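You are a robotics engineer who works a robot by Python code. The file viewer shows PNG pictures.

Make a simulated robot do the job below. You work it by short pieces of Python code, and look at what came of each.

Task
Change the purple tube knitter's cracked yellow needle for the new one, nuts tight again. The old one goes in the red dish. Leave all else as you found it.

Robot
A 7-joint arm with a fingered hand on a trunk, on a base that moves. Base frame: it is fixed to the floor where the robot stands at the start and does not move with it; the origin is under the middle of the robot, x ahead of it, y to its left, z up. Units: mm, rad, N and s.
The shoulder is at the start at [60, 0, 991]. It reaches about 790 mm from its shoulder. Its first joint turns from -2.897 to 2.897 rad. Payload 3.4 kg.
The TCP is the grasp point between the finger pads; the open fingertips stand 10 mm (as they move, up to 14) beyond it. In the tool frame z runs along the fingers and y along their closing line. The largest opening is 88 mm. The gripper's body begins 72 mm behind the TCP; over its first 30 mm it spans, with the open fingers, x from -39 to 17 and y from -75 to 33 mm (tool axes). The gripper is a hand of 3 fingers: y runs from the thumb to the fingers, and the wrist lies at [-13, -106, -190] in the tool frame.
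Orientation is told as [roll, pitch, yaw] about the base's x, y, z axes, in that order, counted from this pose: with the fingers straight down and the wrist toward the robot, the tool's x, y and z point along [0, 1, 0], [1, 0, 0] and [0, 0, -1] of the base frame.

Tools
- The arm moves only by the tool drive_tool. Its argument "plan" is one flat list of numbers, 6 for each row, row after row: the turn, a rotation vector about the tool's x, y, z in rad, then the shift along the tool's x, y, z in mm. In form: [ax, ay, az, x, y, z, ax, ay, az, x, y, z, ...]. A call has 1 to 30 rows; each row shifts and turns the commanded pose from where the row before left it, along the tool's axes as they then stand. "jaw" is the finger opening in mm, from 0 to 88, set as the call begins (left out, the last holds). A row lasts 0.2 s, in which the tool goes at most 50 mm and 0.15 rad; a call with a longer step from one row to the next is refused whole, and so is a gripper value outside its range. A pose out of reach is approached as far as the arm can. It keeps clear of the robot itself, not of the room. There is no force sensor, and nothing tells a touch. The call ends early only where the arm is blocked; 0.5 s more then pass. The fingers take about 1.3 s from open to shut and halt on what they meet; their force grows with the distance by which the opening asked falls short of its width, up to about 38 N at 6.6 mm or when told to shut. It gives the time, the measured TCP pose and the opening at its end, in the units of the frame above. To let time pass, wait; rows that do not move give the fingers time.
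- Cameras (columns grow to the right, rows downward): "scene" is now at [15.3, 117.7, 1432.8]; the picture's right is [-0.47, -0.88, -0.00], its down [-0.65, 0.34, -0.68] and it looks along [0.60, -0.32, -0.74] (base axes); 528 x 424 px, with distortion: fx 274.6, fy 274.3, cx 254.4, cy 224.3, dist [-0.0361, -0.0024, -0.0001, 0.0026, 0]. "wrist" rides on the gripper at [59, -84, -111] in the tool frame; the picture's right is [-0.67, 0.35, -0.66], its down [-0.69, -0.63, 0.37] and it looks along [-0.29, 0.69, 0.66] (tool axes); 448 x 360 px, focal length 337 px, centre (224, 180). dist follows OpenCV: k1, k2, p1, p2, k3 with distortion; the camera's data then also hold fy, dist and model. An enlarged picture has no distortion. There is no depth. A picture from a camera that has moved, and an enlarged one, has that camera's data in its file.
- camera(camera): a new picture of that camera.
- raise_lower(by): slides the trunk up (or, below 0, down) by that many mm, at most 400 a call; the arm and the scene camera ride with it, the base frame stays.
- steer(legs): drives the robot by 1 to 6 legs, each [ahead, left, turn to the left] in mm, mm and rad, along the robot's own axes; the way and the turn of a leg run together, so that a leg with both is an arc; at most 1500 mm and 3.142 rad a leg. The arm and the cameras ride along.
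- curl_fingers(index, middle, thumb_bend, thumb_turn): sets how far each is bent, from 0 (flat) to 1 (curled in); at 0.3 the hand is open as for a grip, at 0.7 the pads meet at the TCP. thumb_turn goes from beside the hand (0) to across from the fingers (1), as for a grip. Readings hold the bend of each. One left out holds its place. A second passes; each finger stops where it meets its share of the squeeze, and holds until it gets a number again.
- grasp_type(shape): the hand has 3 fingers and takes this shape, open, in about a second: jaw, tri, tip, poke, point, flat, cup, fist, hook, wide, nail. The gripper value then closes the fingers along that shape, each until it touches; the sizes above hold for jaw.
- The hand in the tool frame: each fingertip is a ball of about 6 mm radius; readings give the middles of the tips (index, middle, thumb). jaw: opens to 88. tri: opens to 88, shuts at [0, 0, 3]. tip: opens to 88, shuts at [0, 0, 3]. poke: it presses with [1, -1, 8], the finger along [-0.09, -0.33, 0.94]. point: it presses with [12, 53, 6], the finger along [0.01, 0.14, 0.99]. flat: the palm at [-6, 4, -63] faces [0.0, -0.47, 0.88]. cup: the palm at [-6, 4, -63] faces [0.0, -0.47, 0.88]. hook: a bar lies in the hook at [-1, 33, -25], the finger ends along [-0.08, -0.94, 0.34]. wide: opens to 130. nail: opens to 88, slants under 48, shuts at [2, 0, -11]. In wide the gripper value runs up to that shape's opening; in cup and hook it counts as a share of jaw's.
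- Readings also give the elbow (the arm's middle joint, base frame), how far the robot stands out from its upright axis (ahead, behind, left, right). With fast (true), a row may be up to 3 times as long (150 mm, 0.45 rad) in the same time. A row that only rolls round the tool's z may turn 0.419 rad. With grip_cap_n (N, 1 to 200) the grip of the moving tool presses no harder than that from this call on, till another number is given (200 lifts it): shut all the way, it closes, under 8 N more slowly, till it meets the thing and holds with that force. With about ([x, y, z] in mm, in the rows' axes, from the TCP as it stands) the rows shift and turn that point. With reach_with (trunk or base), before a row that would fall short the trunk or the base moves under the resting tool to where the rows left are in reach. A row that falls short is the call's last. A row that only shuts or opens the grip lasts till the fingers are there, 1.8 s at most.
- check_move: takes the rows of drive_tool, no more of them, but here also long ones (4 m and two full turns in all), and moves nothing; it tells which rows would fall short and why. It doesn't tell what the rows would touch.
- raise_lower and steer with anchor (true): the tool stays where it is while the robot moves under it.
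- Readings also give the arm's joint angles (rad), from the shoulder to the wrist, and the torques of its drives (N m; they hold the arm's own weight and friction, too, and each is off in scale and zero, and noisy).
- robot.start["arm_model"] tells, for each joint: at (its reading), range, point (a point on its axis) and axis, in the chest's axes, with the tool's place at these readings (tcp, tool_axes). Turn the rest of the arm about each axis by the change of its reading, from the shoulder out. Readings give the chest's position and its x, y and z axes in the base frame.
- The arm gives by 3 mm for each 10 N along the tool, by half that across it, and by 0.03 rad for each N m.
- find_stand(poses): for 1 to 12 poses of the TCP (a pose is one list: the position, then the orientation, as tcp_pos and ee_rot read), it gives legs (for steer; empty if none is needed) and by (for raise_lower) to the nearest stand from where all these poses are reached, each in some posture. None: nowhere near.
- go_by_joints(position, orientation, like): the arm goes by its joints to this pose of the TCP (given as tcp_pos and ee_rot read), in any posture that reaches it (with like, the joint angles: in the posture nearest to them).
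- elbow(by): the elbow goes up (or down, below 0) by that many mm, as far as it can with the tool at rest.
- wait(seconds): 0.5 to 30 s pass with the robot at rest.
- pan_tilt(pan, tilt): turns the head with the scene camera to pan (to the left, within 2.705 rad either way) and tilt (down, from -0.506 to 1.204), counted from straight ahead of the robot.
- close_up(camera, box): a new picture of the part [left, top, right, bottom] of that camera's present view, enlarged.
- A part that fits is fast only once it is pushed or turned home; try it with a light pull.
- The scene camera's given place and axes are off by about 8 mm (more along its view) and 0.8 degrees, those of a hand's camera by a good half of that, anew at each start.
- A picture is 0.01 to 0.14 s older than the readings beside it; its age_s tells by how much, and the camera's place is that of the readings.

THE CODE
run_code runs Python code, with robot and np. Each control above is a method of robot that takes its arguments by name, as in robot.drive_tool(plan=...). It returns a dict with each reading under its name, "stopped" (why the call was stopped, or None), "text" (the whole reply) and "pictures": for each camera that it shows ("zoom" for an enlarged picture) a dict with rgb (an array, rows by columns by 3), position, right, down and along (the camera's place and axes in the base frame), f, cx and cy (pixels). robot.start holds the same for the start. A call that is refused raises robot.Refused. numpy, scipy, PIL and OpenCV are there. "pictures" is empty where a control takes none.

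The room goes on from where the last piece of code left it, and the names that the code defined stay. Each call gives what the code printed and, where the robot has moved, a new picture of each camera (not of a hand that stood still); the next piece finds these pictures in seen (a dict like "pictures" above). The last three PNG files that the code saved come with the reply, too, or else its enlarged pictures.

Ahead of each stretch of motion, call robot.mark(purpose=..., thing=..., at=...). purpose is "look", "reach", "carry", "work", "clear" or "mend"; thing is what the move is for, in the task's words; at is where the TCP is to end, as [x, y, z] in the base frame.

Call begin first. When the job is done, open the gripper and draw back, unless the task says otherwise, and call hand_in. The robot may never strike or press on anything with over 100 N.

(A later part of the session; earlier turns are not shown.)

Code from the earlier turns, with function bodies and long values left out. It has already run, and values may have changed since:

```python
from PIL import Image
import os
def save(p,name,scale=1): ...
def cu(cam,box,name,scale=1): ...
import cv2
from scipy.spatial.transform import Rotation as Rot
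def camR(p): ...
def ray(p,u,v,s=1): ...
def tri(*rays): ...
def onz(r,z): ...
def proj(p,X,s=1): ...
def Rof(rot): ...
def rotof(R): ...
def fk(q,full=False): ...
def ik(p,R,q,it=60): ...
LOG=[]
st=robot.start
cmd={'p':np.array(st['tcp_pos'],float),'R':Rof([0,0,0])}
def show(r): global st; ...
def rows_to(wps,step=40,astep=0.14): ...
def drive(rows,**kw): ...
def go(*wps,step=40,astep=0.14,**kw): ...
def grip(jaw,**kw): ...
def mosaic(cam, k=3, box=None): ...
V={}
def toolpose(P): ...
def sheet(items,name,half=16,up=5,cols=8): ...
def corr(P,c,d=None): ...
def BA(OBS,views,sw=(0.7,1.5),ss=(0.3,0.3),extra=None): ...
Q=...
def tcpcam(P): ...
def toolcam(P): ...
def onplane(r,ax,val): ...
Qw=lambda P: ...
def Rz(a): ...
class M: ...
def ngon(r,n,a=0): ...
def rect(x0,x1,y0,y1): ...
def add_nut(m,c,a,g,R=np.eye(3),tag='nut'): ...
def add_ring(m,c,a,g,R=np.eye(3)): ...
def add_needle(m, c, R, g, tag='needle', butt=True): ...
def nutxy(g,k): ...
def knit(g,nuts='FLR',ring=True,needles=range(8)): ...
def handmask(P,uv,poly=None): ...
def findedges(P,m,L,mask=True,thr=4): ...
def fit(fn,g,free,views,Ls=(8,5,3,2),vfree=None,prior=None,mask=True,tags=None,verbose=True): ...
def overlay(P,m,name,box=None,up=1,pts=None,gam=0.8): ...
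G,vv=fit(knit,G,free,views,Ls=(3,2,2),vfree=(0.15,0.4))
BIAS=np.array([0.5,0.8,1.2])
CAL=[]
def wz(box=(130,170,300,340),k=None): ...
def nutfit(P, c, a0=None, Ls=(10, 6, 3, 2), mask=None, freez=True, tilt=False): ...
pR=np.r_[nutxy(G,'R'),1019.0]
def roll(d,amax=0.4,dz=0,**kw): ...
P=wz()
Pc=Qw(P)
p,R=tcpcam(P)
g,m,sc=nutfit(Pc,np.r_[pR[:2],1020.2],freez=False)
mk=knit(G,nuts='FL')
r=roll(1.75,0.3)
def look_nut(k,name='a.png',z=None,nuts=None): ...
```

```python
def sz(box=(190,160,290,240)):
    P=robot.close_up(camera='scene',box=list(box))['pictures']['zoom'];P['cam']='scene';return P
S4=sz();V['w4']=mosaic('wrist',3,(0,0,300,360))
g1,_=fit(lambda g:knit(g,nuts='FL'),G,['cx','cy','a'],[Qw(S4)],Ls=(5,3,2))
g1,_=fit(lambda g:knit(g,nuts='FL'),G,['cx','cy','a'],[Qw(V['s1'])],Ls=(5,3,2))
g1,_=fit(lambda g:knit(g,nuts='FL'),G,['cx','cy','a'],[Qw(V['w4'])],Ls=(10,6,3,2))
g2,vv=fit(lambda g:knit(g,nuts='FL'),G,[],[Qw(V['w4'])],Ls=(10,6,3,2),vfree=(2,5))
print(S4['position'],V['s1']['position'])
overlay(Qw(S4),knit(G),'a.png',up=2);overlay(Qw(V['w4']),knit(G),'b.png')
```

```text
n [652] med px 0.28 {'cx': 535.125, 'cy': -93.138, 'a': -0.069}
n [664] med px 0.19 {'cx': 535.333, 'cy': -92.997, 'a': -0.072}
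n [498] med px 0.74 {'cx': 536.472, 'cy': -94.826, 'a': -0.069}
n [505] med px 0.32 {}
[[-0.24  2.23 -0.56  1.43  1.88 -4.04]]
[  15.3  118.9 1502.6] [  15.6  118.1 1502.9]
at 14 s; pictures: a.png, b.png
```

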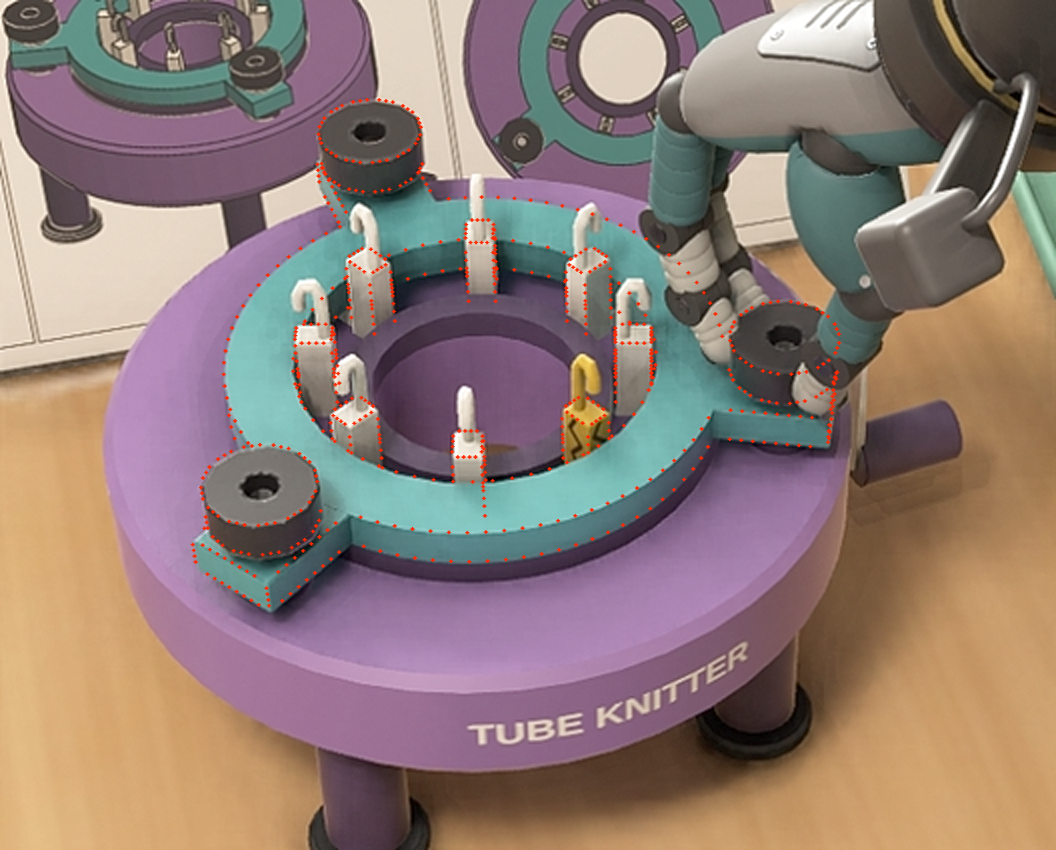

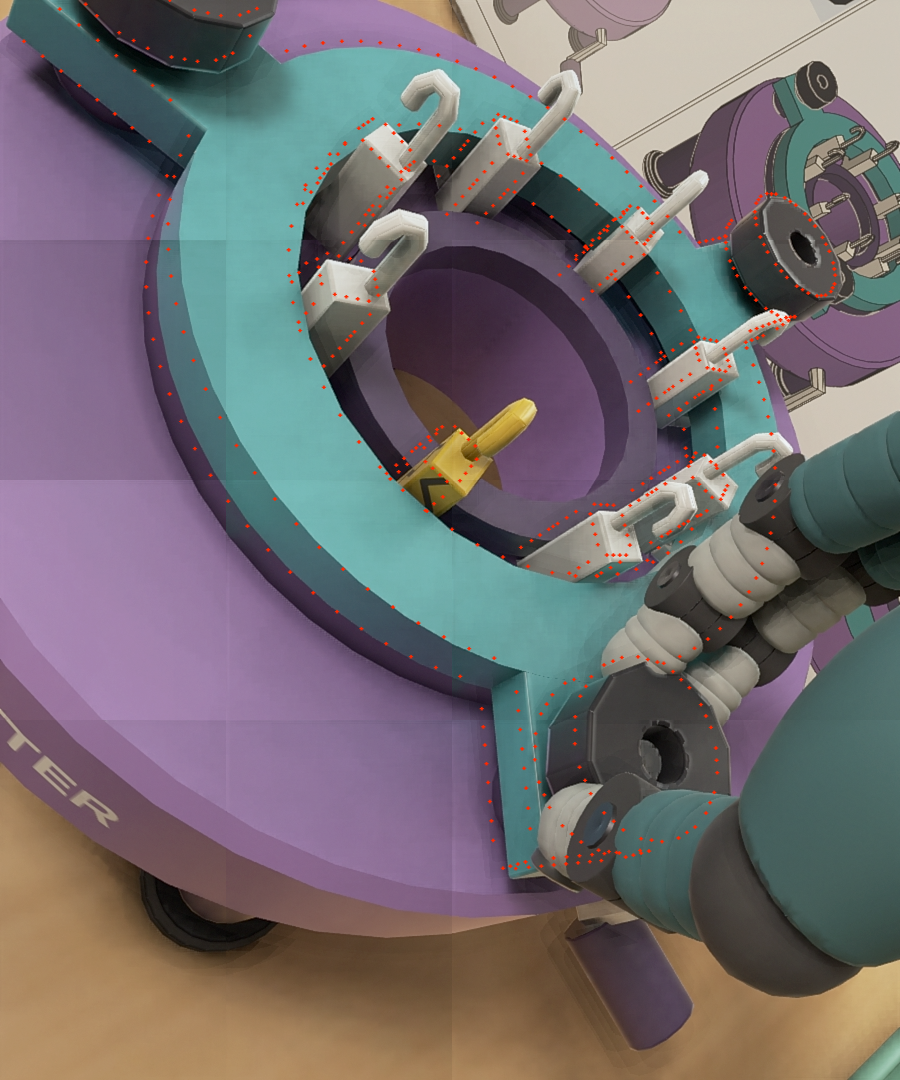

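```python
V['w5']=P
def locate(P,fn,Ls=(10,6,3,2),vfree=(2,3),mask=True,verbose=False):
    _,vv=fit(lambda g:fn(),{},[],[Qw(P)],Ls=Ls,vfree=vfree,mask=mask,verbose=verbose);return vv[0]
LOC=[]
for k,n in [('w0','FLR'),('w1','FLR'),('w2','FLR'),('w3','FLR'),('w5','FL'),('w4','FL')]:
    L_=locate(V[k],lambda:knit(G,nuts=n),vfree=(2,1.5));LOC.append((V[k],L_))
    p,R=tcpcam(V[k]);Rn_=camR(Qw(V[k]))
    # where the TCP point of the corrected camera lies
    loc=Rn_.T@(p-Qw(V[k])['position']);p2=L_['position']+camR(L_)@loc
    print(k,'yaw',rotof(R)[2].round(2),'tcp by reading',p,'by model',p2,'diff',p2-p,'in tool',R.T@(p2-p),'rot',Rot.from_matrix(camR(L_)@Rn_.T).as_rotvec()*1000,'reading',V[k]['st']['tcp_pos'])
```

```text
w0 yaw 0.0 tcp by reading [ 254.72 -288.66 1159.27] by model [ 253.62 -289.19 1159.89] diff [-1.1  -0.53  0.62] in tool [-0.53 -1.1  -0.62] rot [ 2.36 -0.49 -1.62] reading [254.6, -290.1, 1158.0]
w1 yaw -0.3 tcp by reading [ 421.29 -150.46 1127.07] by model [ 421.29 -150.13 1127.13] diff [0.01 0.33 0.06] in tool [ 0.32 -0.09 -0.06] rot [ 0.46 -0.    0.14] reading [422.3, -150.6, 1126.0]
w2 yaw -1.0 tcp by reading [ 464.74 -156.61 1086.8 ] by model [ 464.7  -156.89 1086.83] diff [-0.05 -0.29  0.03] in tool [-0.2   0.22 -0.03] rot [ 0.53 -0.2   0.11] reading [464.7, -157.8, 1085.9]
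w3 yaw -1.8 tcp by reading [ 484.76 -159.17 1060.44] by model [ 484.78 -159.2  1060.87] diff [ 0.03 -0.03  0.43] in tool [ 0.03  0.02 -0.43] rot [0.4  0.65 0.17] reading [485.7, -160.6, 1060.3]
w5 yaw -1.45 tcp by reading [ 491.77 -158.68 1018.93] by model [ 492.2  -158.95 1018.35] diff [ 0.43 -0.27 -0.58] in tool [0.4  0.32 0.58] rot [ 0.16 -0.27 -0.23] reading [493.4, -158.3, 1017.7]
w4 yaw 0.3 tcp by reading [ 491.93 -158.08 1019.68] by model [ 491.34 -156.08 1018.89] diff [-0.59  2.   -0.79] in tool [2.08 0.02 0.79] rot [ 1.32  1.81 -4.04] reading [490.8, -157.3, 1018.3]
at 14 s; pictures: none, as the robot has not moved
```

```python
def tcp_of(P,L_):
    p,R=tcpcam(P);Pn=Qw(P);Rn_=camR(Pn);dR=camR(L_)@Rn_.T
    return L_['position']+dR@(p-Pn['position']),dR@R
def look_nut(k,others,name='a.png',z=1021,P=None,ring=True):
    P=P or mosaic('wrist',2,(0,100,300,360));L_=locate(P,lambda:knit(G,nuts=others,ring=ring),Ls=(8,5,3,2));p,R=tcp_of(P,L_)
    CAL.append(dict(cmd=cmd['p'].copy(),Rc=cmd['R'].copy(),p=tcpcam(P)[0],R=tcpcam(P)[1],tcp=st['tcp_pos'],rot=st['ee_rot'],pm=p,Rm=R))
    g,m,sc=nutfit(L_,np.r_[nutxy(G,k),z],freez=False,Ls=(10,6,3,2))
    c=np.array([g['x'],g['y'],g['z']]);o=L_['position'];d=c-o
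    t=np.dot(nutxy(G,k)-o[:2],d[:2])/np.dot(d[:2],d[:2]);c2=o+t*d
    print(' tcp(model)',p,'-cmd',p-cmd['p'],'| nut',c2,'angle',round(g['a']%(np.pi/6),3),'score',round(sc),'in tool',R.T@(c2-p))
    mk=knit(G,nuts=others,ring=ring);mk.E+=m.E;mk.S+=m.S
    if name: overlay(L_,mk,name,up=1.5)
    return c2,p
c2,p=look_nut('R','FL',P=V['w4'])
```

```text
tcp(model) [ 491.33 -156.09 1018.95] -cmd [0.13 2.81 1.15] | nut [ 491.67 -158.19 1020.39] angle 0.023 score 19 in tool [-2.11 -0.28 -1.44]
at 14 s; pictures: a.png
```

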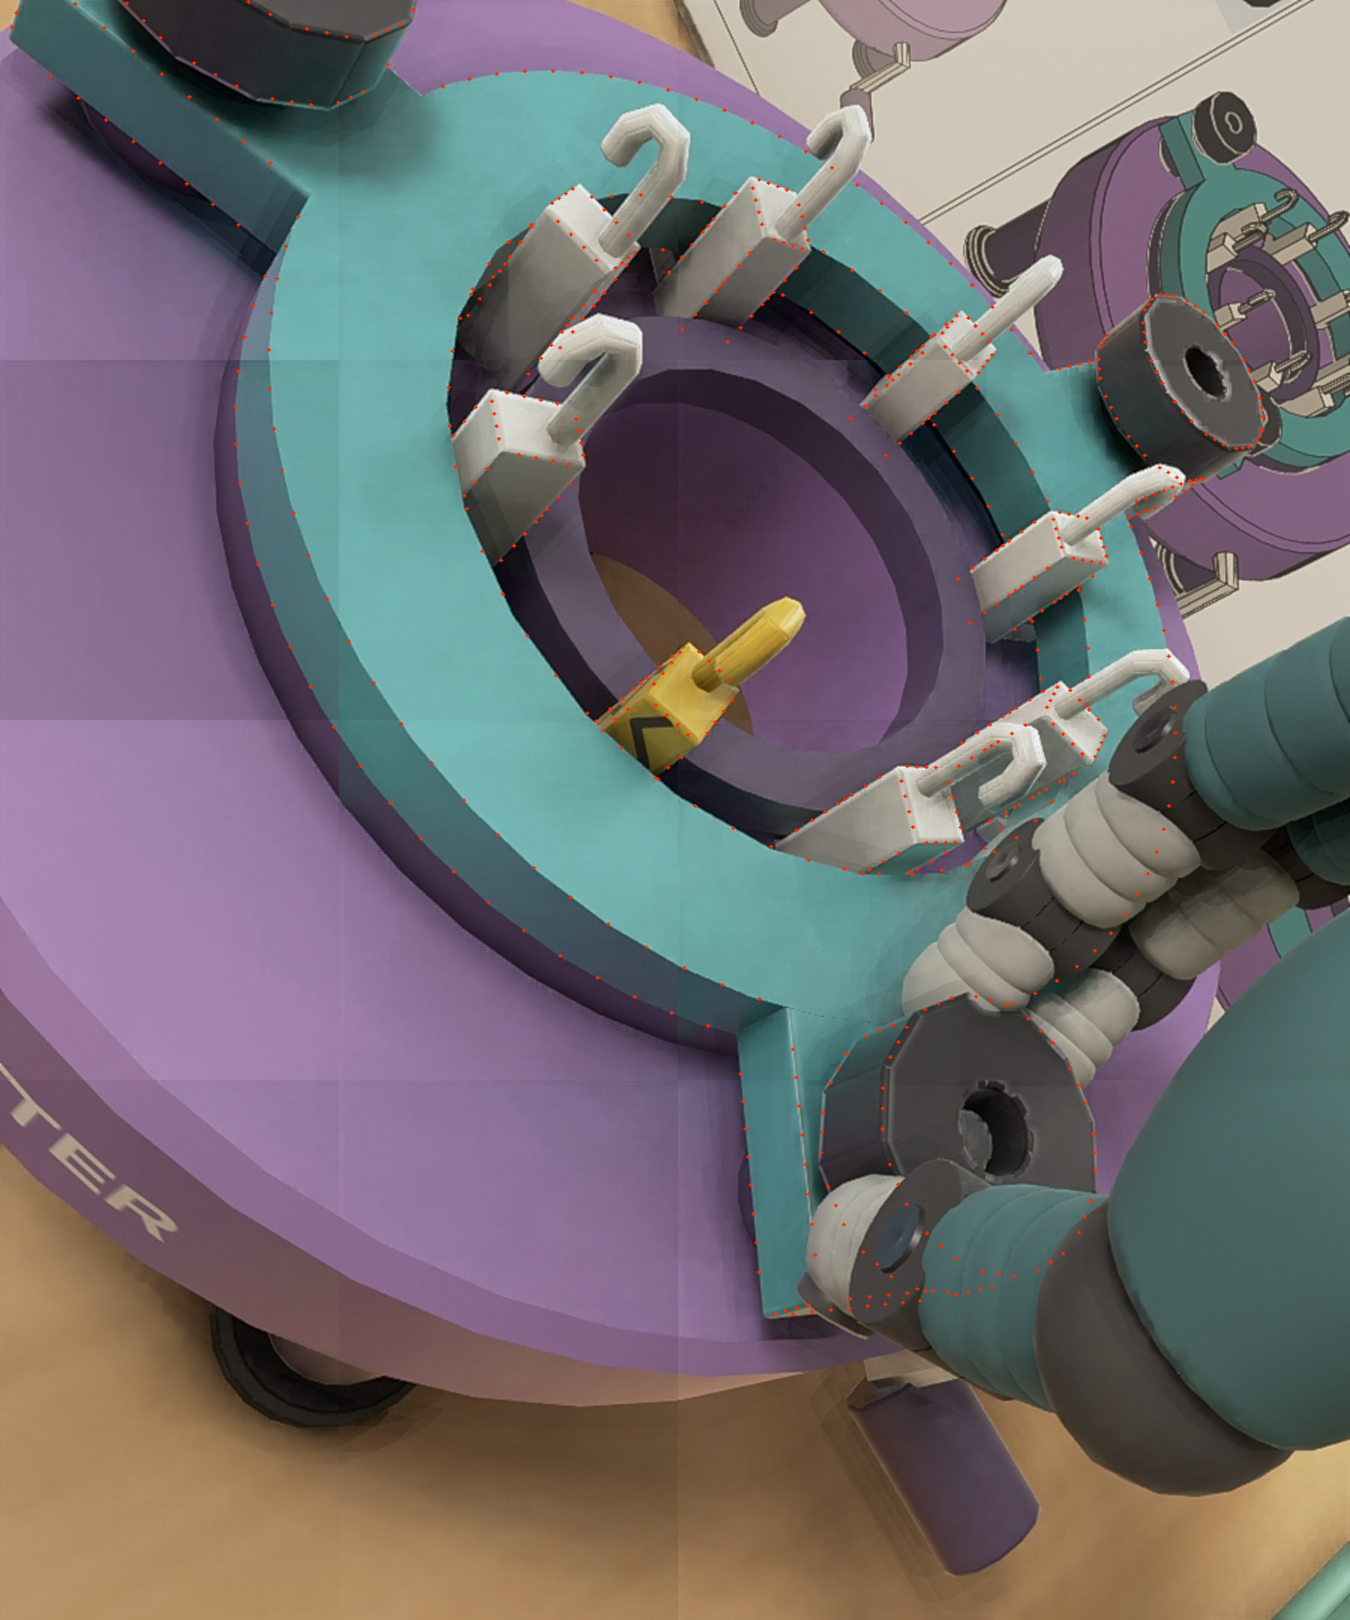

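```python
Z=np.zeros(6)
def rollrows(d,amax=0.4,dz=0):
    n=int(np.ceil(abs(d)/amax-1e-9));return [np.r_[0,0,-d/n,0,0,-dz/n] for _ in range(n)]
def stroke(d,cap=15,op=36,dz=0):
    r=drive([Z]+rollrows(-d),jaw=op)
    if r['stopped']: return r
    return drive([Z]+rollrows(d,0.37,dz),jaw=0,grip_cap_n=cap)
for i in range(2):
    r=stroke(2.2);print(r['fingertips'],r['joint torques'])
    c2,p=look_nut('R','FL',name='ab'[i]+'.png')
```

```text
t 16.9 stop None tcp [491.6, -158.2, 1018.8] rot [-0.004, 0.002, -1.901] gap 37.1 | cmd [ 491.2 -158.9 1017.8] [0.0, 0.0, -1.9] chest z 1061.0
t 19.9 stop None tcp [491.9, -158.2, 1017.1] rot [-0.008, 0.0, 0.303] gap 20.8 | cmd [ 491.2 -158.9 1017.8] [0.0, 0.0, 0.3] chest z 1060.8
[[5.8, 15.9, 3.4], [-10.3, 15.7, 2.8], [1.4, -15.9, 1.8]] [0.55, -7.62, 0.93, -5.12, 0.2, -0.48, -0.09]
 tcp(model) [ 491.65 -157.66 1018.81] -cmd [0.45 1.23 1.01] | nut [ 491.68 -158.15 1020.91] angle 0.042 score 22 in tool [-0.5  -0.11 -2.09]
t 23.1 stop None tcp [492.8, -159.9, 1018.5] rot [-0.004, -0.003, -1.899] gap 35.5 | cmd [ 491.2 -158.9 1017.8] [0.0, 0.0, -1.9] chest z 1060.6
t 26.1 stop None tcp [491.1, -159.5, 1019.3] rot [-0.001, 0.0, 0.298] gap 18.8 | cmd [ 491.2 -158.9 1017.8] [0.0, 0.0, 0.3] chest z 1060.7
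[[6.2, 15.6, 2.9], [-9.7, 14.9, 2.8], [0.4, -16.9, 2.6]] [-0.84, -7.15, 2.11, -5.06, 0.63, -0.05, 0.03]
 tcp(model) [ 492.03 -159.87 1019.09] -cmd [ 0.83 -0.98  1.29] | nut [ 491.73 -158.01 1021.32] angle 0.113 score 27 in tool [ 1.87  0.25 -2.23]
at 26 s; pictures: scene, wrist, a.png, b.png
```

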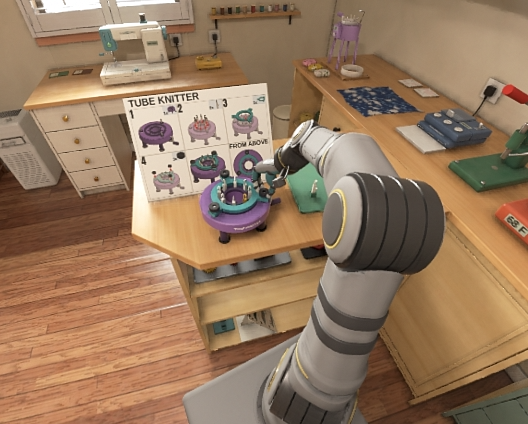

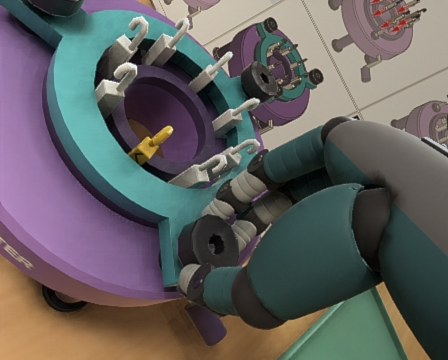

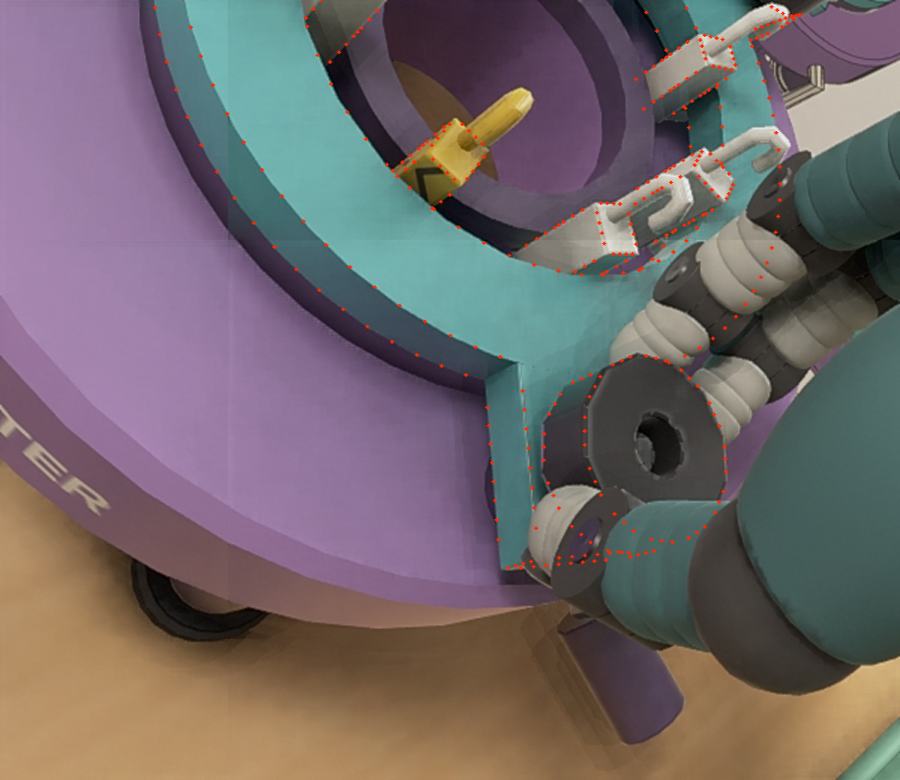

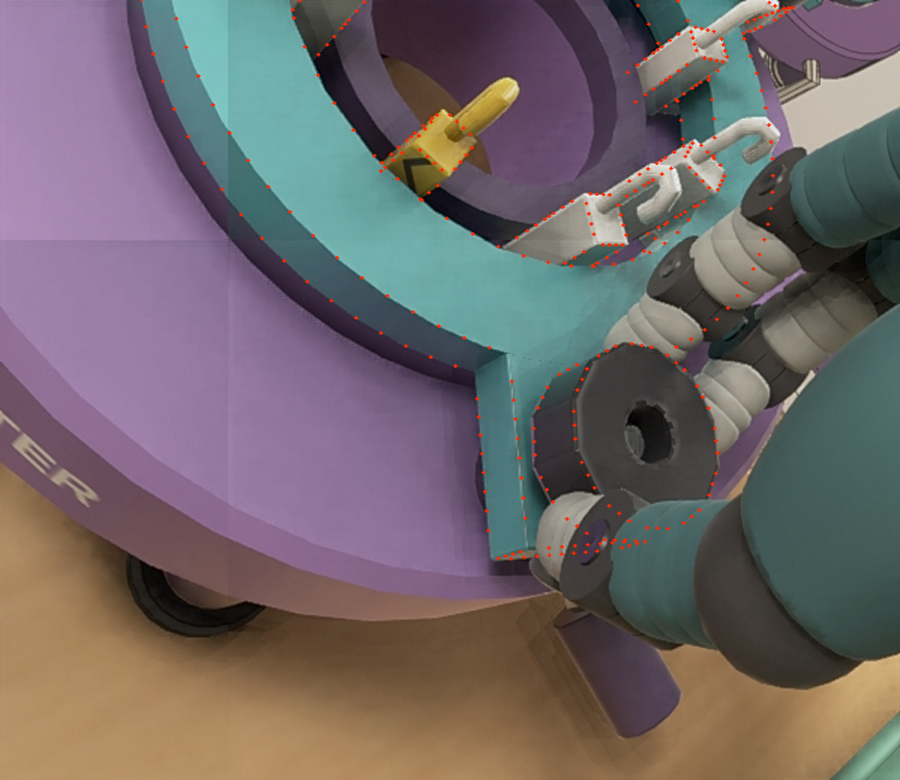

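```python
P=mosaic('wrist',4,(150,130,300,340));T=toolcam(P);save(P,'a.png',1.5);print(P['f'],P['cx'],P['cy'],P['rgb'].shape)
z=cu('scene',[160,140,190,164],'x.png');os.remove('x.png')
z=cu('scene',[150,118,172,136],'b.png',2)
z=cu('scene',[245,180,285,212],'c.png',2);S5=z
```

```text
1349.7 296.0 200.0 (840, 599, 3)
at 26 s; pictures: a.png, b.png, c.png
```

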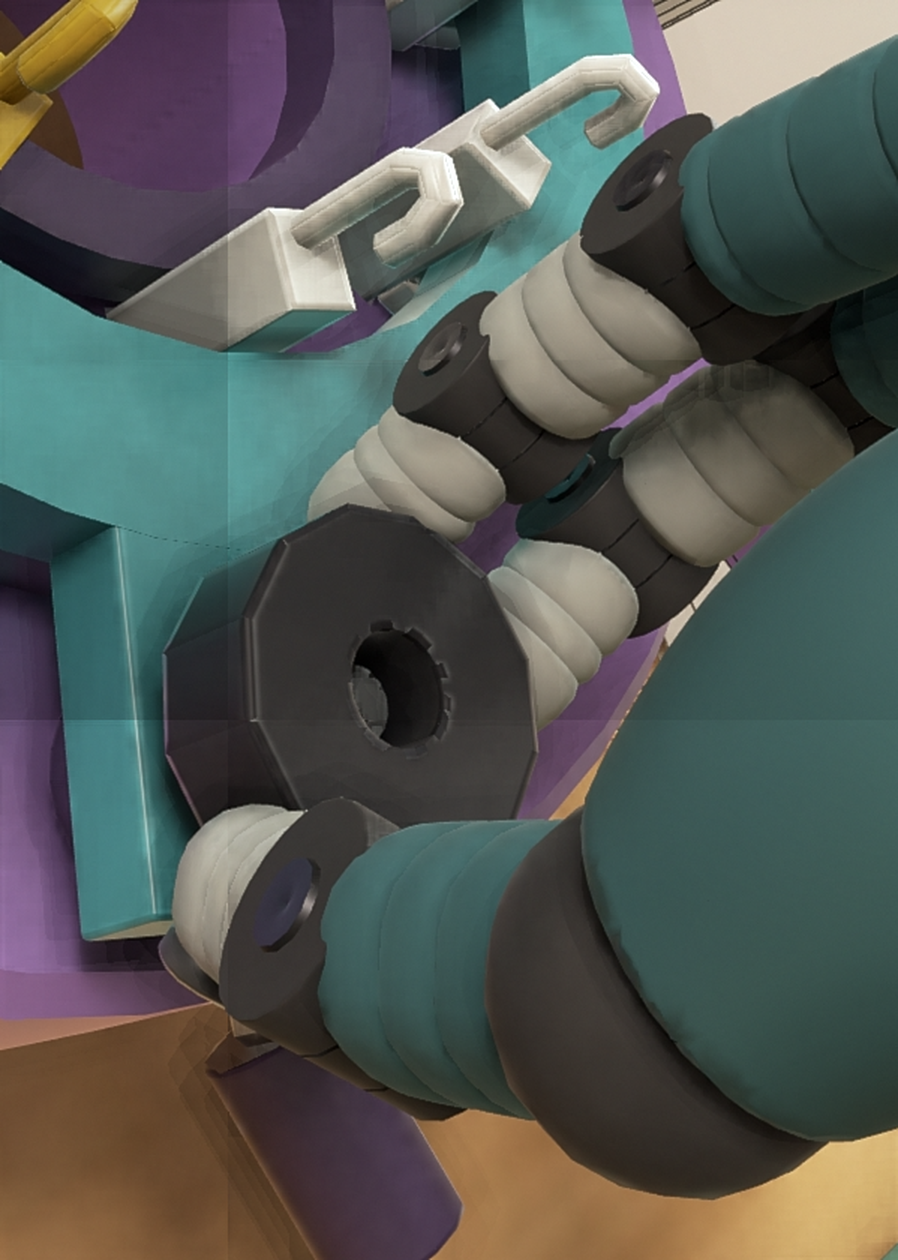

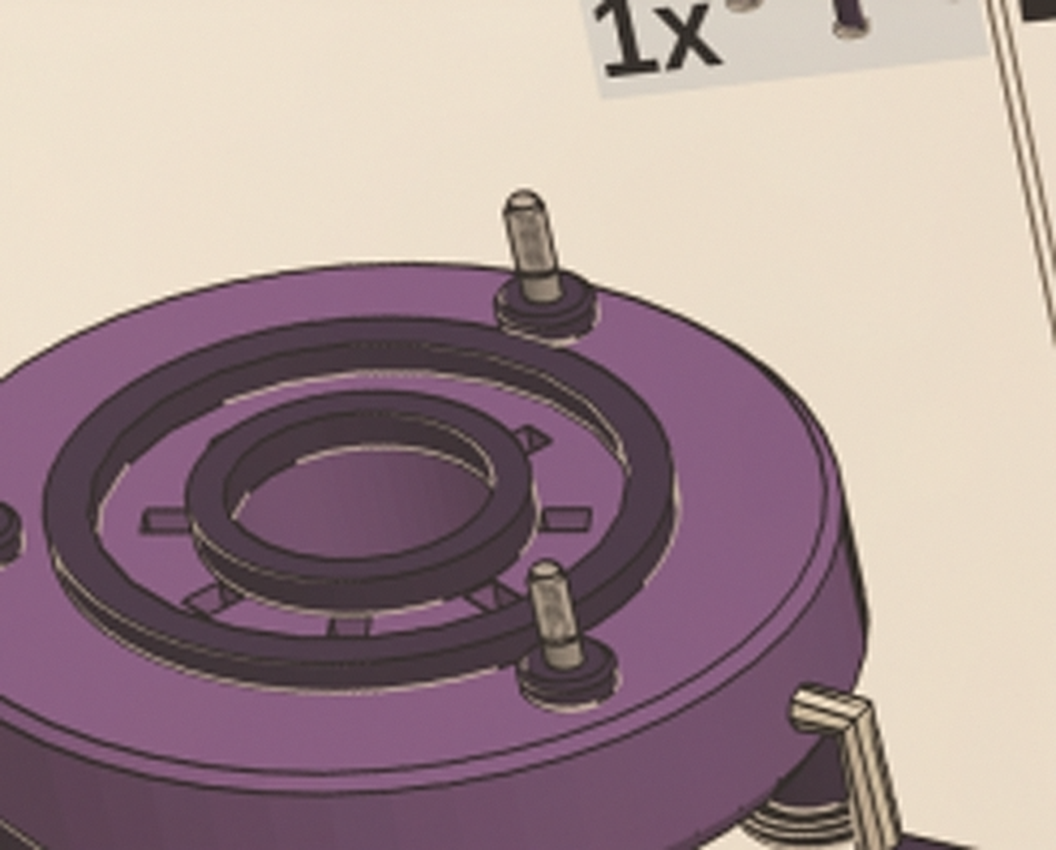

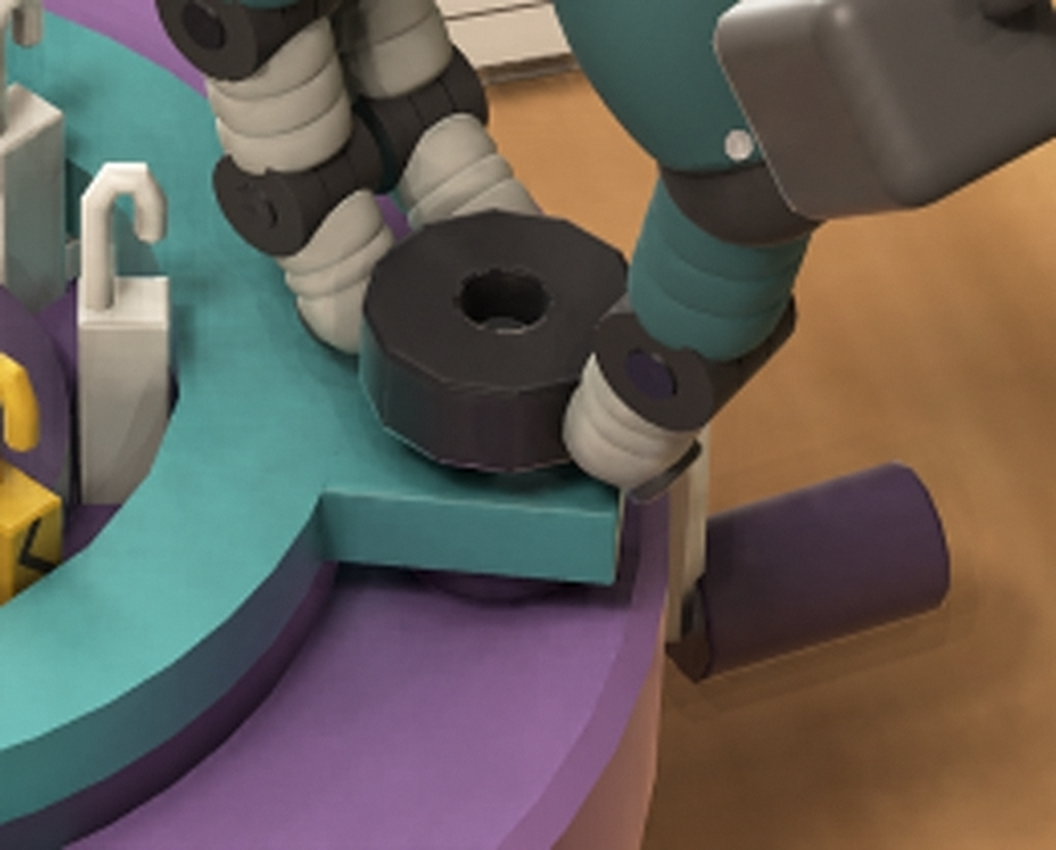

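```python
print('thumb IP',onplane(ray(T,283,905,1.5),0,8.5),'outer',onplane(ray(T,235,1018,1.5),0,8))
print('index DIP',onplane(ray(T,440,348,1.5),0,13),'outer',onplane(ray(T,470,294,1.5),0,12.5),'PIP',onplane(ray(T,642,178,1.5),0,14))
def shift(d): return np.r_[0,0,0,cmd['R'].T@np.array(d,float)]
def stroke(d,cap=15,op=36,pull=0,drop=0,dxy=(0,0)):
    r=drive([Z]+([shift([dxy[0],dxy[1],-drop])] if drop or any(dxy) else [])+rollrows(-d),jaw=op)
    if r['stopped']: return r
    return drive([Z]+rollrows(d,0.37)+([np.r_[0,0,0,0,0,-pull]] if pull else []),jaw=0,grip_cap_n=cap)
r=stroke(2.2);r=stroke(2.2,pull=2.5);print(r['fingertips'],r['joint torques'])
c2,p=look_nut('R','FL',z=1022.3)
```

```text
thumb IP [  8.5  -25.71 -13.38] outer [  8.   -32.94 -13.1 ]
index DIP [13.   24.71 -5.37] outer [12.5  32.52 -4.44] PIP [ 14.    32.37 -25.27]
t 29.6 stop None tcp [491.6, -158.7, 1018.1] rot [0.0, 0.001, -1.899] gap 35.1 | cmd [ 491.2 -158.9 1017.8] [0.0, 0.0, -1.9] chest z 1060.2
t 32.7 stop None tcp [491.4, -158.2, 1018.6] rot [-0.007, -0.005, 0.3] gap 18.1 | cmd [ 491.2 -158.9 1017.8] [0.0, 0.0, 0.3] chest z 1060.5
t 35.9 stop None tcp [493.1, -158.8, 1017.7] rot [0.004, -0.003, -1.896] gap 34.8 | cmd [ 491.2 -158.9 1017.8] [0.0, 0.0, -1.9] chest z 1062.1
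t 38.9 stop None tcp [492.8, -158.5, 1018.2] rot [-0.001, 0.002, 0.297] gap 18.2 | cmd [ 491.2 -158.9 1020.3] [0.0, 0.0, 0.3] chest z 1061.9
[[4.9, 14.8, 4.2], [-10.5, 14.5, 3.1], [1.4, -17.8, 2.3]] [0.45, -10.59, 0.36, -7.82, 0.69, -0.68, -0.04]
 tcp(model) [ 492.66 -157.17 1019.64] -cmd [ 1.45  1.73 -0.66] | nut [ 491.68 -158.16 1022.19] angle 0.182 score 22 in tool [-0.68 -1.23 -2.55]
at 39 s; pictures: scene, wrist, a.png
```

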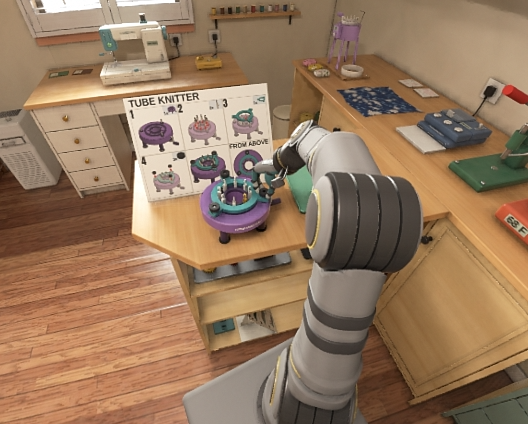

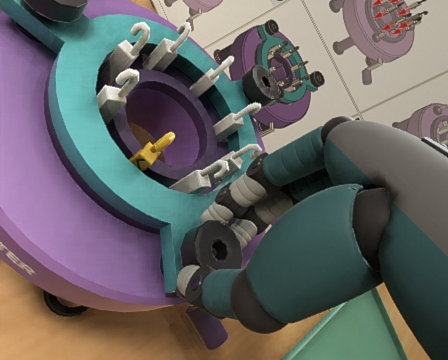

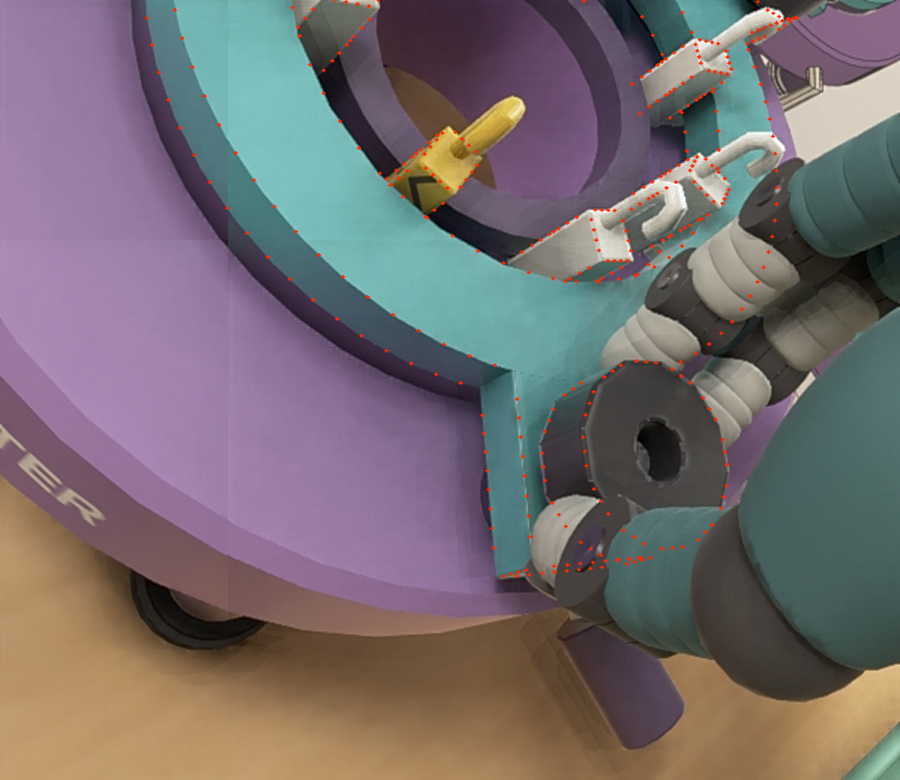

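```python
r=stroke(2.2,drop=0.8);c2,p=look_nut('R','FL',z=1022.6,name=None)
r=stroke(2.2,pull=2.5);print(r['fingertips'],r['joint torques'])
c2,p=look_nut('R','FL',z=1023.3)
```

```text
t 42.2 stop None tcp [492.7, -157.6, 1020.4] rot [-0.001, 0.0, -1.898] gap 35.1 | cmd [ 491.2 -158.9 1019.5] [0.0, 0.0, -1.9] chest z 1060.0
t 44.8 stop None tcp [493.6, -160.3, 1021.0] rot [-0.008, -0.006, 0.303] gap 17.1 | cmd [ 491.2 -158.9 1019.5] [0.0, 0.0, 0.3] chest z 1060.0
 tcp(model) [ 492.93 -158.6  1021.05] -cmd [1.73 0.29 1.55] | nut [ 491.72 -158.05 1022.61] angle 0.166 score 26 in tool [ 0.87 -0.99 -1.56]
t 47.9 stop None tcp [492.5, -158.8, 1019.5] rot [0.002, -0.002, -1.9] gap 35.6 | cmd [ 491.2 -158.9 1019.5] [0.0, 0.0, -1.9] chest z 1060.0
t 51.1 stop None tcp [491.8, -158.8, 1020.9] rot [-0.001, 0.0, 0.302] gap 17.1 | cmd [ 491.2 -158.9 1022. ] [0.0, 0.0, 0.3] chest z 1060.5
[[4.2, 15.6, 4.0], [-10.6, 13.8, 2.9], [-0.3, -17.3, 1.2]] [-0.53, -9.81, 1.73, -7.44, 1.06, -0.41, 0.03]
 tcp(model) [ 492.47 -158.47 1021.28] -cmd [ 1.27  0.42 -0.72] | nut [ 491.73 -158.01 1023.03] angle 0.232 score 24 in tool [ 0.65 -0.57 -1.75]
at 51 s; pictures: scene, wrist, a.png
```

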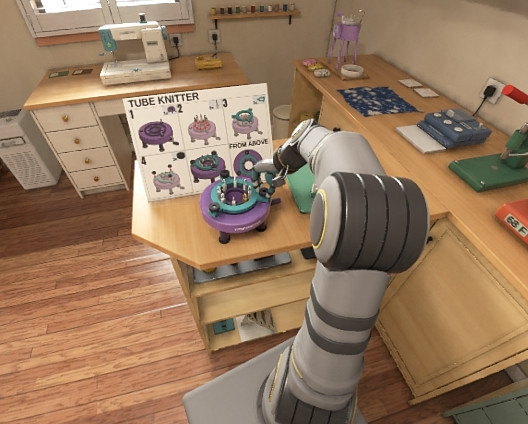

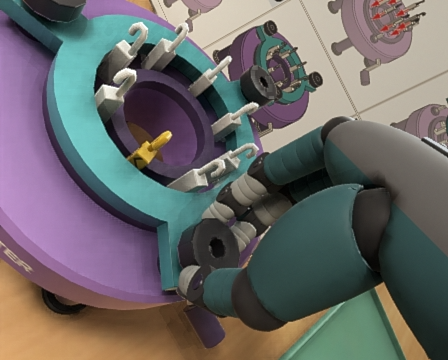

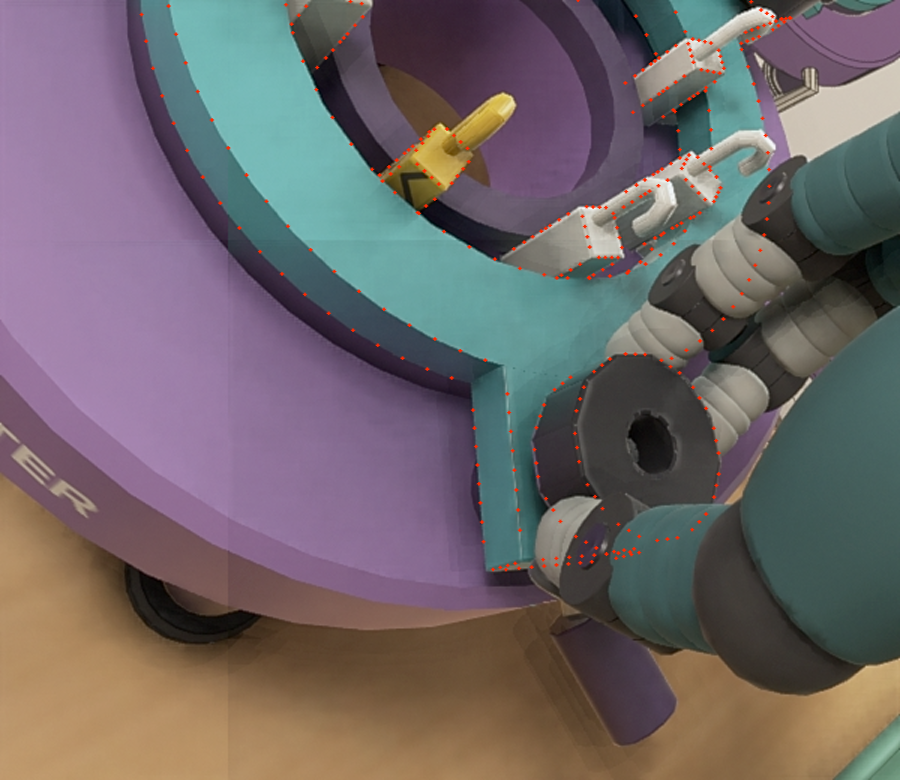

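```python
zprev=c2[2];nR_strokes=7
for it in range(2):
    r=stroke(2.2,drop=cmd['p'][2]-(zprev-2.3));nR_strokes+=1
    if r['stopped']: break
    c2,p=look_nut('R','FL',z=zprev+0.43,name=None)
    if c2[2]<zprev+0.2: print('no more rise')
    zprev=c2[2]
    r=stroke(2.2,pull=2.7);nR_strokes+=1
    if r['stopped']: break
    c2,p=look_nut('R','FL',z=zprev+1)
    if c2[2]>zprev+1.0: print('free');break
    zprev=c2[2]
print(nR_strokes,r['joint angles'],r['elbow'])
```

```text
t 54.5 stop None tcp [493.3, -158.3, 1020.6] rot [0.004, -0.002, -1.901] gap 33.8 | cmd [ 491.2 -158.9 1020.7] [0.0, 0.0, -1.9] chest z 1060.2
t 57.3 stop None tcp [491.2, -158.1, 1020.3] rot [-0.007, 0.001, 0.3] gap 17.5 | cmd [ 491.2 -158.9 1020.7] [0.0, 0.0, 0.3] chest z 1060.3
 tcp(model) [ 492.07 -158.18 1021.61] -cmd [0.87 0.72 0.88] | nut [ 491.74 -158.   1023.48] angle 0.302 score 24 in tool [ 0.25 -0.27 -1.87]
t 60.5 stop None tcp [492.3, -159.1, 1021.8] rot [0.004, 0.002, -1.9] gap 34.3 | cmd [ 491.2 -158.9 1020.7] [0.0, 0.0, -1.9] chest z 1060.4
t 63.2 stop None tcp [492.3, -158.5, 1023.2] rot [-0.005, -0.002, 0.304] gap 18.2 | cmd [ 491.2 -158.9 1023.4] [0.0, 0.0, 0.3] chest z 1060.3
 tcp(model) [ 492.3  -157.5  1023.76] -cmd [1.09 1.39 0.33] | nut [ 491.6  -158.38 1026.63] angle 0.364 score 27 in tool [-0.66 -0.92 -2.87]
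free
9 [0.763, 0.237, 0.25, 1.756, 0.59, 0.782, -1.185] [135.3, -58.4, 1306.8]
at 63 s; pictures: scene, wrist, a.png
```

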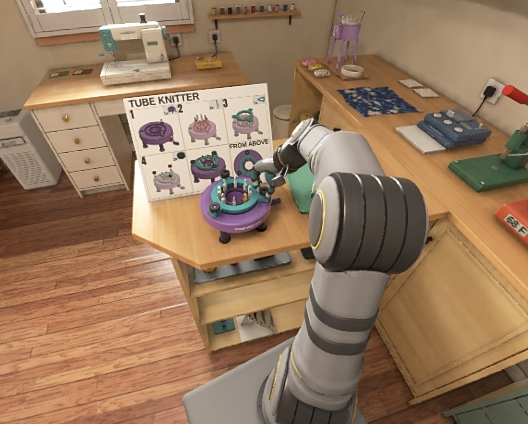

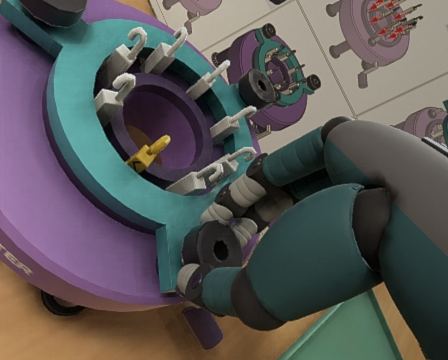

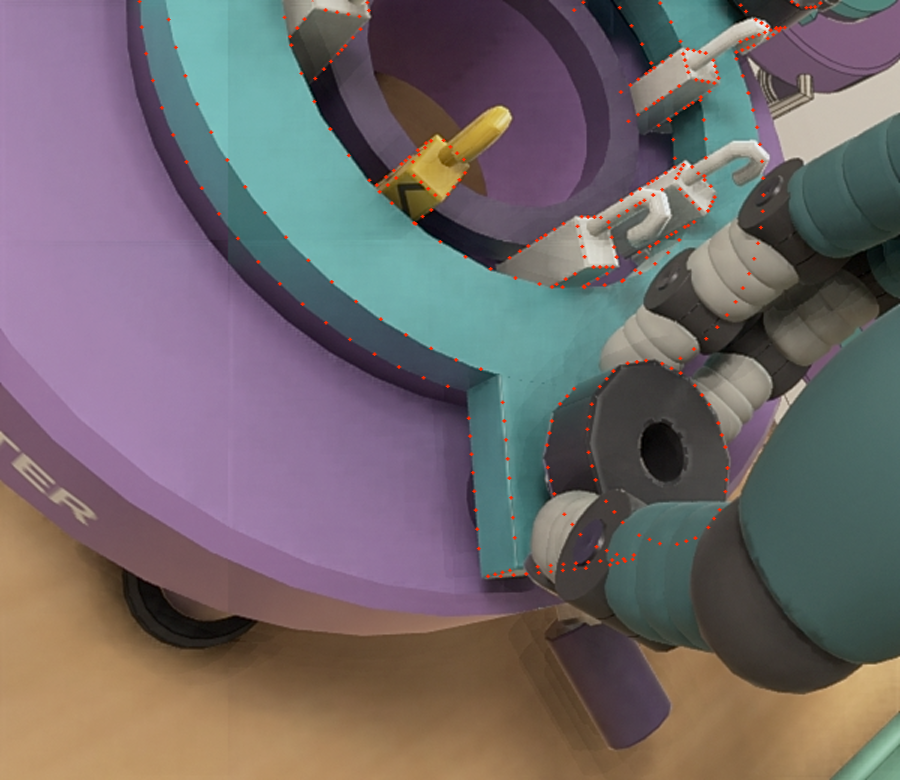

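```python
def ortho(P,z,x0,x1,y0,y1,s=1.6):
    xs=np.arange(x1,x0,-1/s);ys=np.arange(y1,y0,-1/s);Y,X_=np.meshgrid(ys,xs)
    uv=proj(P,np.c_[X_.ravel(),Y.ravel(),np.full(X_.size,z)]).astype(np.float32)
    im=cv2.remap(P['rgb'],uv[:,0].reshape(X_.shape),uv[:,1].reshape(X_.shape),cv2.INTER_CUBIC)
    for x in range(int(np.ceil(x0/50))*50,int(x1),50):
        cv2.line(im,(0,int((x1-x)*s)),(im.shape[1],int((x1-x)*s)),(255,255,255) if x%100 else (0,0,255),1);cv2.putText(im,str(x),(0,int((x1-x)*s)-2),0,0.45,(255,0,0),1)
    for y in range(int(np.ceil(y0/50))*50,int(y1),50):
        cv2.line(im,(int((y1-y)*s),0),(int((y1-y)*s),im.shape[0]),(255,255,255) if y%100 else (0,0,255),1);cv2.putText(im,str(y),(int((y1-y)*s)+2,12),0,0.45,(255,0,0),1)
    return im
im=ortho(Q['s0'],903,280,860,-740,240,1.35)
cv2.circle(im,(int((240-G['cy'])*1.35),int((860-G['cx'])*1.35)),int(98*1.35),(255,0,255),1)
cv2.circle(im,(int((240)*1.35),int((860-60)*1.35)),int(660*1.35),(255,255,0),1)
Image.fromarray(im).save('a.png')
print('table corner',tri(ray(Q['s0'],352,784),ray(Q['s1'],288,733)),tri(ray(Q['s0'],66,658),ray(Q['s1'],14,608)))
print('card corner',tri(ray(Q['w1'],637,546),ray(Q['w2'],404,324),ray(Q['s0'],661,457)))
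print('tray corner',tri(ray(Q['w3'],445,548),ray(Q['w2'],553,750),ray(Q['s0'],768,583)))
for pt,yw in [((590,-352,919),-0.6),((528,-415,919),-0.6),((545,-485,913),-0.6),((590,-385,913),-0.3),((470,-520,960),-0.8)]:
    rows,_,_=rows_to([(pt,yw)],step=2000,astep=5)
    print(pt,robot.check_move(plan=[float(x) for x in np.ravel(rows)])['text'])
```

```text
table corner (array([444.88,  52.28, 883.8 ]), array([0.13, 0.13])) (array([636.4 , 195.45, 888.78]), array([0., 0.]))
card corner (array([ 639.78, -290.65,  900.95]), array([0.48, 0.48, 0.75]))
tray corner (array([ 468.06, -282.16,  901.25]), array([1.75, 2.46, 0.82]))
(590, -352, 919) every row is in reach
fingertips at the last pose, as now bent (base frame): [[606.0, -355.0, 916.0], [598.0, -367.0, 917.0], [579.0, -341.0, 918.0]]
(528, -415, 919) every row is in reach
fingertips at the last pose, as now bent (base frame): [[544.0, -418.0, 916.0], [537.0, -430.0, 917.0], [517.0, -404.0, 918.0]]
(545, -485, 913) would fall short: row 1 (row 1: the arm is stretched; short by 16.0 mm and 0.035 rad; no clear posture reaches the last pose from here; it does with the base 100.0 mm ahead and 0.0 to the left; it does with the tool turned by [-0.297, -0.436, 0.0] rad about the base axes; with reach_with the robot looks for a place from which the rows are in reach)
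fingertips at the last pose, as now bent (base frame): [[561.0, -488.0, 910.0], [554.0, -500.0, 911.0], [534.0, -474.0, 912.0]]
(590, -385, 913) every row is in reach
fingertips at the last pose, as now bent (base frame): [[606.0, -384.0, 910.0], [603.0, -397.0, 911.0], [576.0, -378.0, 912.0]]
(470, -520, 960) every row is in reach
fingertips at the last pose, as now bent (base frame): [[485.0, -526.0, 957.0], [475.0, -536.0, 958.0], [461.0, -507.0, 959.0]]
at 63 s; pictures: scene, wrist, a.png
```

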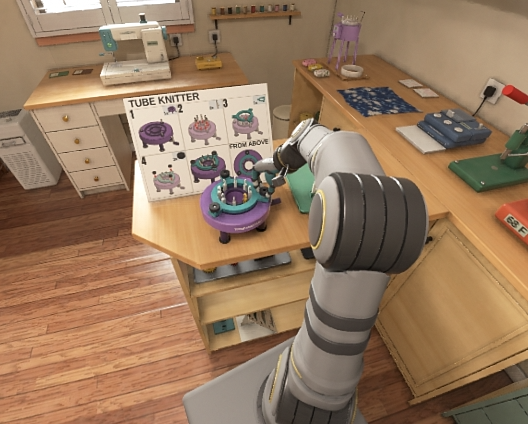

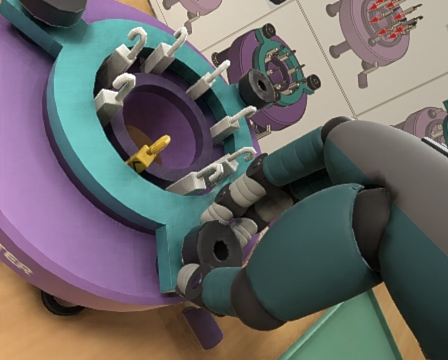

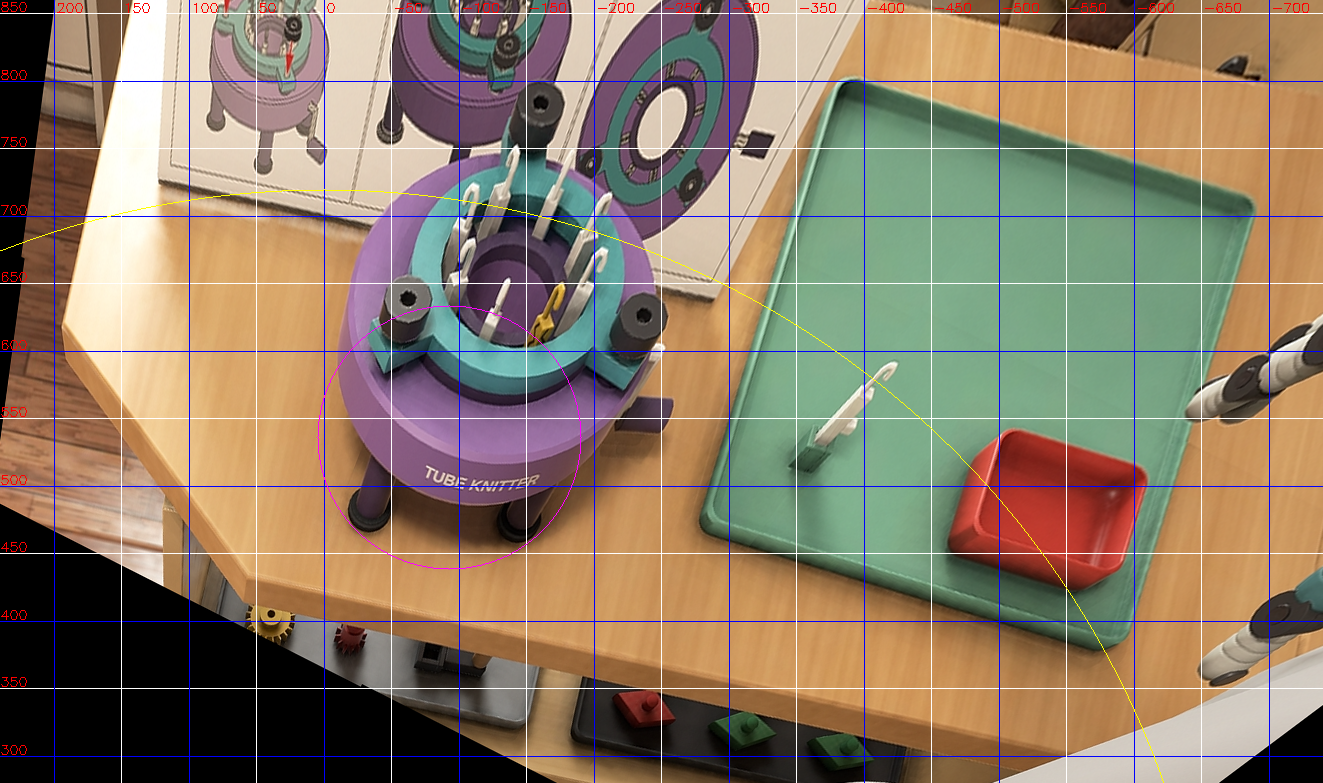

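```python
SP={'R':np.array([478,-400.]),'F':np.array([585,-352.]),'L':np.array([537,-418.])}
robot.mark(purpose='carry',thing='right nut',at=[478,-400,917])
p0=cmd['p'].copy()
r=go((p0+[0,0,12],None,6),(p0+[0,0,28],None,16),([481,-350,1015],-0.45,45),([478,-400,965],-0.6,35),([478,-400,928],-0.6,20))
P=mosaic('wrist',3,(0,100,300,360));V['wR1']=P;Pc=Qw(P);p,R=tcpcam(P)
g,m,sc=nutfit(Pc,p+R@[-0.6,-0.9,-2.9],tilt=True);print(p,g,sc,R.T@(np.array([g['x'],g['y'],g['z']])-p))
overlay(Pc,m,'a.png',up=1.3)
S6=sz((200,170,290,240));overlay(Qw(S6),knit(G,nuts='FL'),'b.png',up=2)
```

```text
t 67.3 stop None tcp [479.6, -399.1, 928.6] rot [0.0, -0.003, -0.598] gap 18.1 | cmd [ 478. -400.  928.] [0.0, 0.0, -0.6] chest z 1060.4
[ 479.5  -399.62  929.68] {'x': np.float64(477.99182730372036), 'y': np.float64(-401.9648548138569), 'z': np.float64(931.1992486598507), 'a': np.float64(0.5849781730849332), 'tx': np.float64(0.002056168385831409), 'ty': np.float64(0.005059700735618939)} 27.507378451911677 [-2.78  0.09 -1.53]
at 67 s; pictures: scene, wrist, a.png, b.png
```

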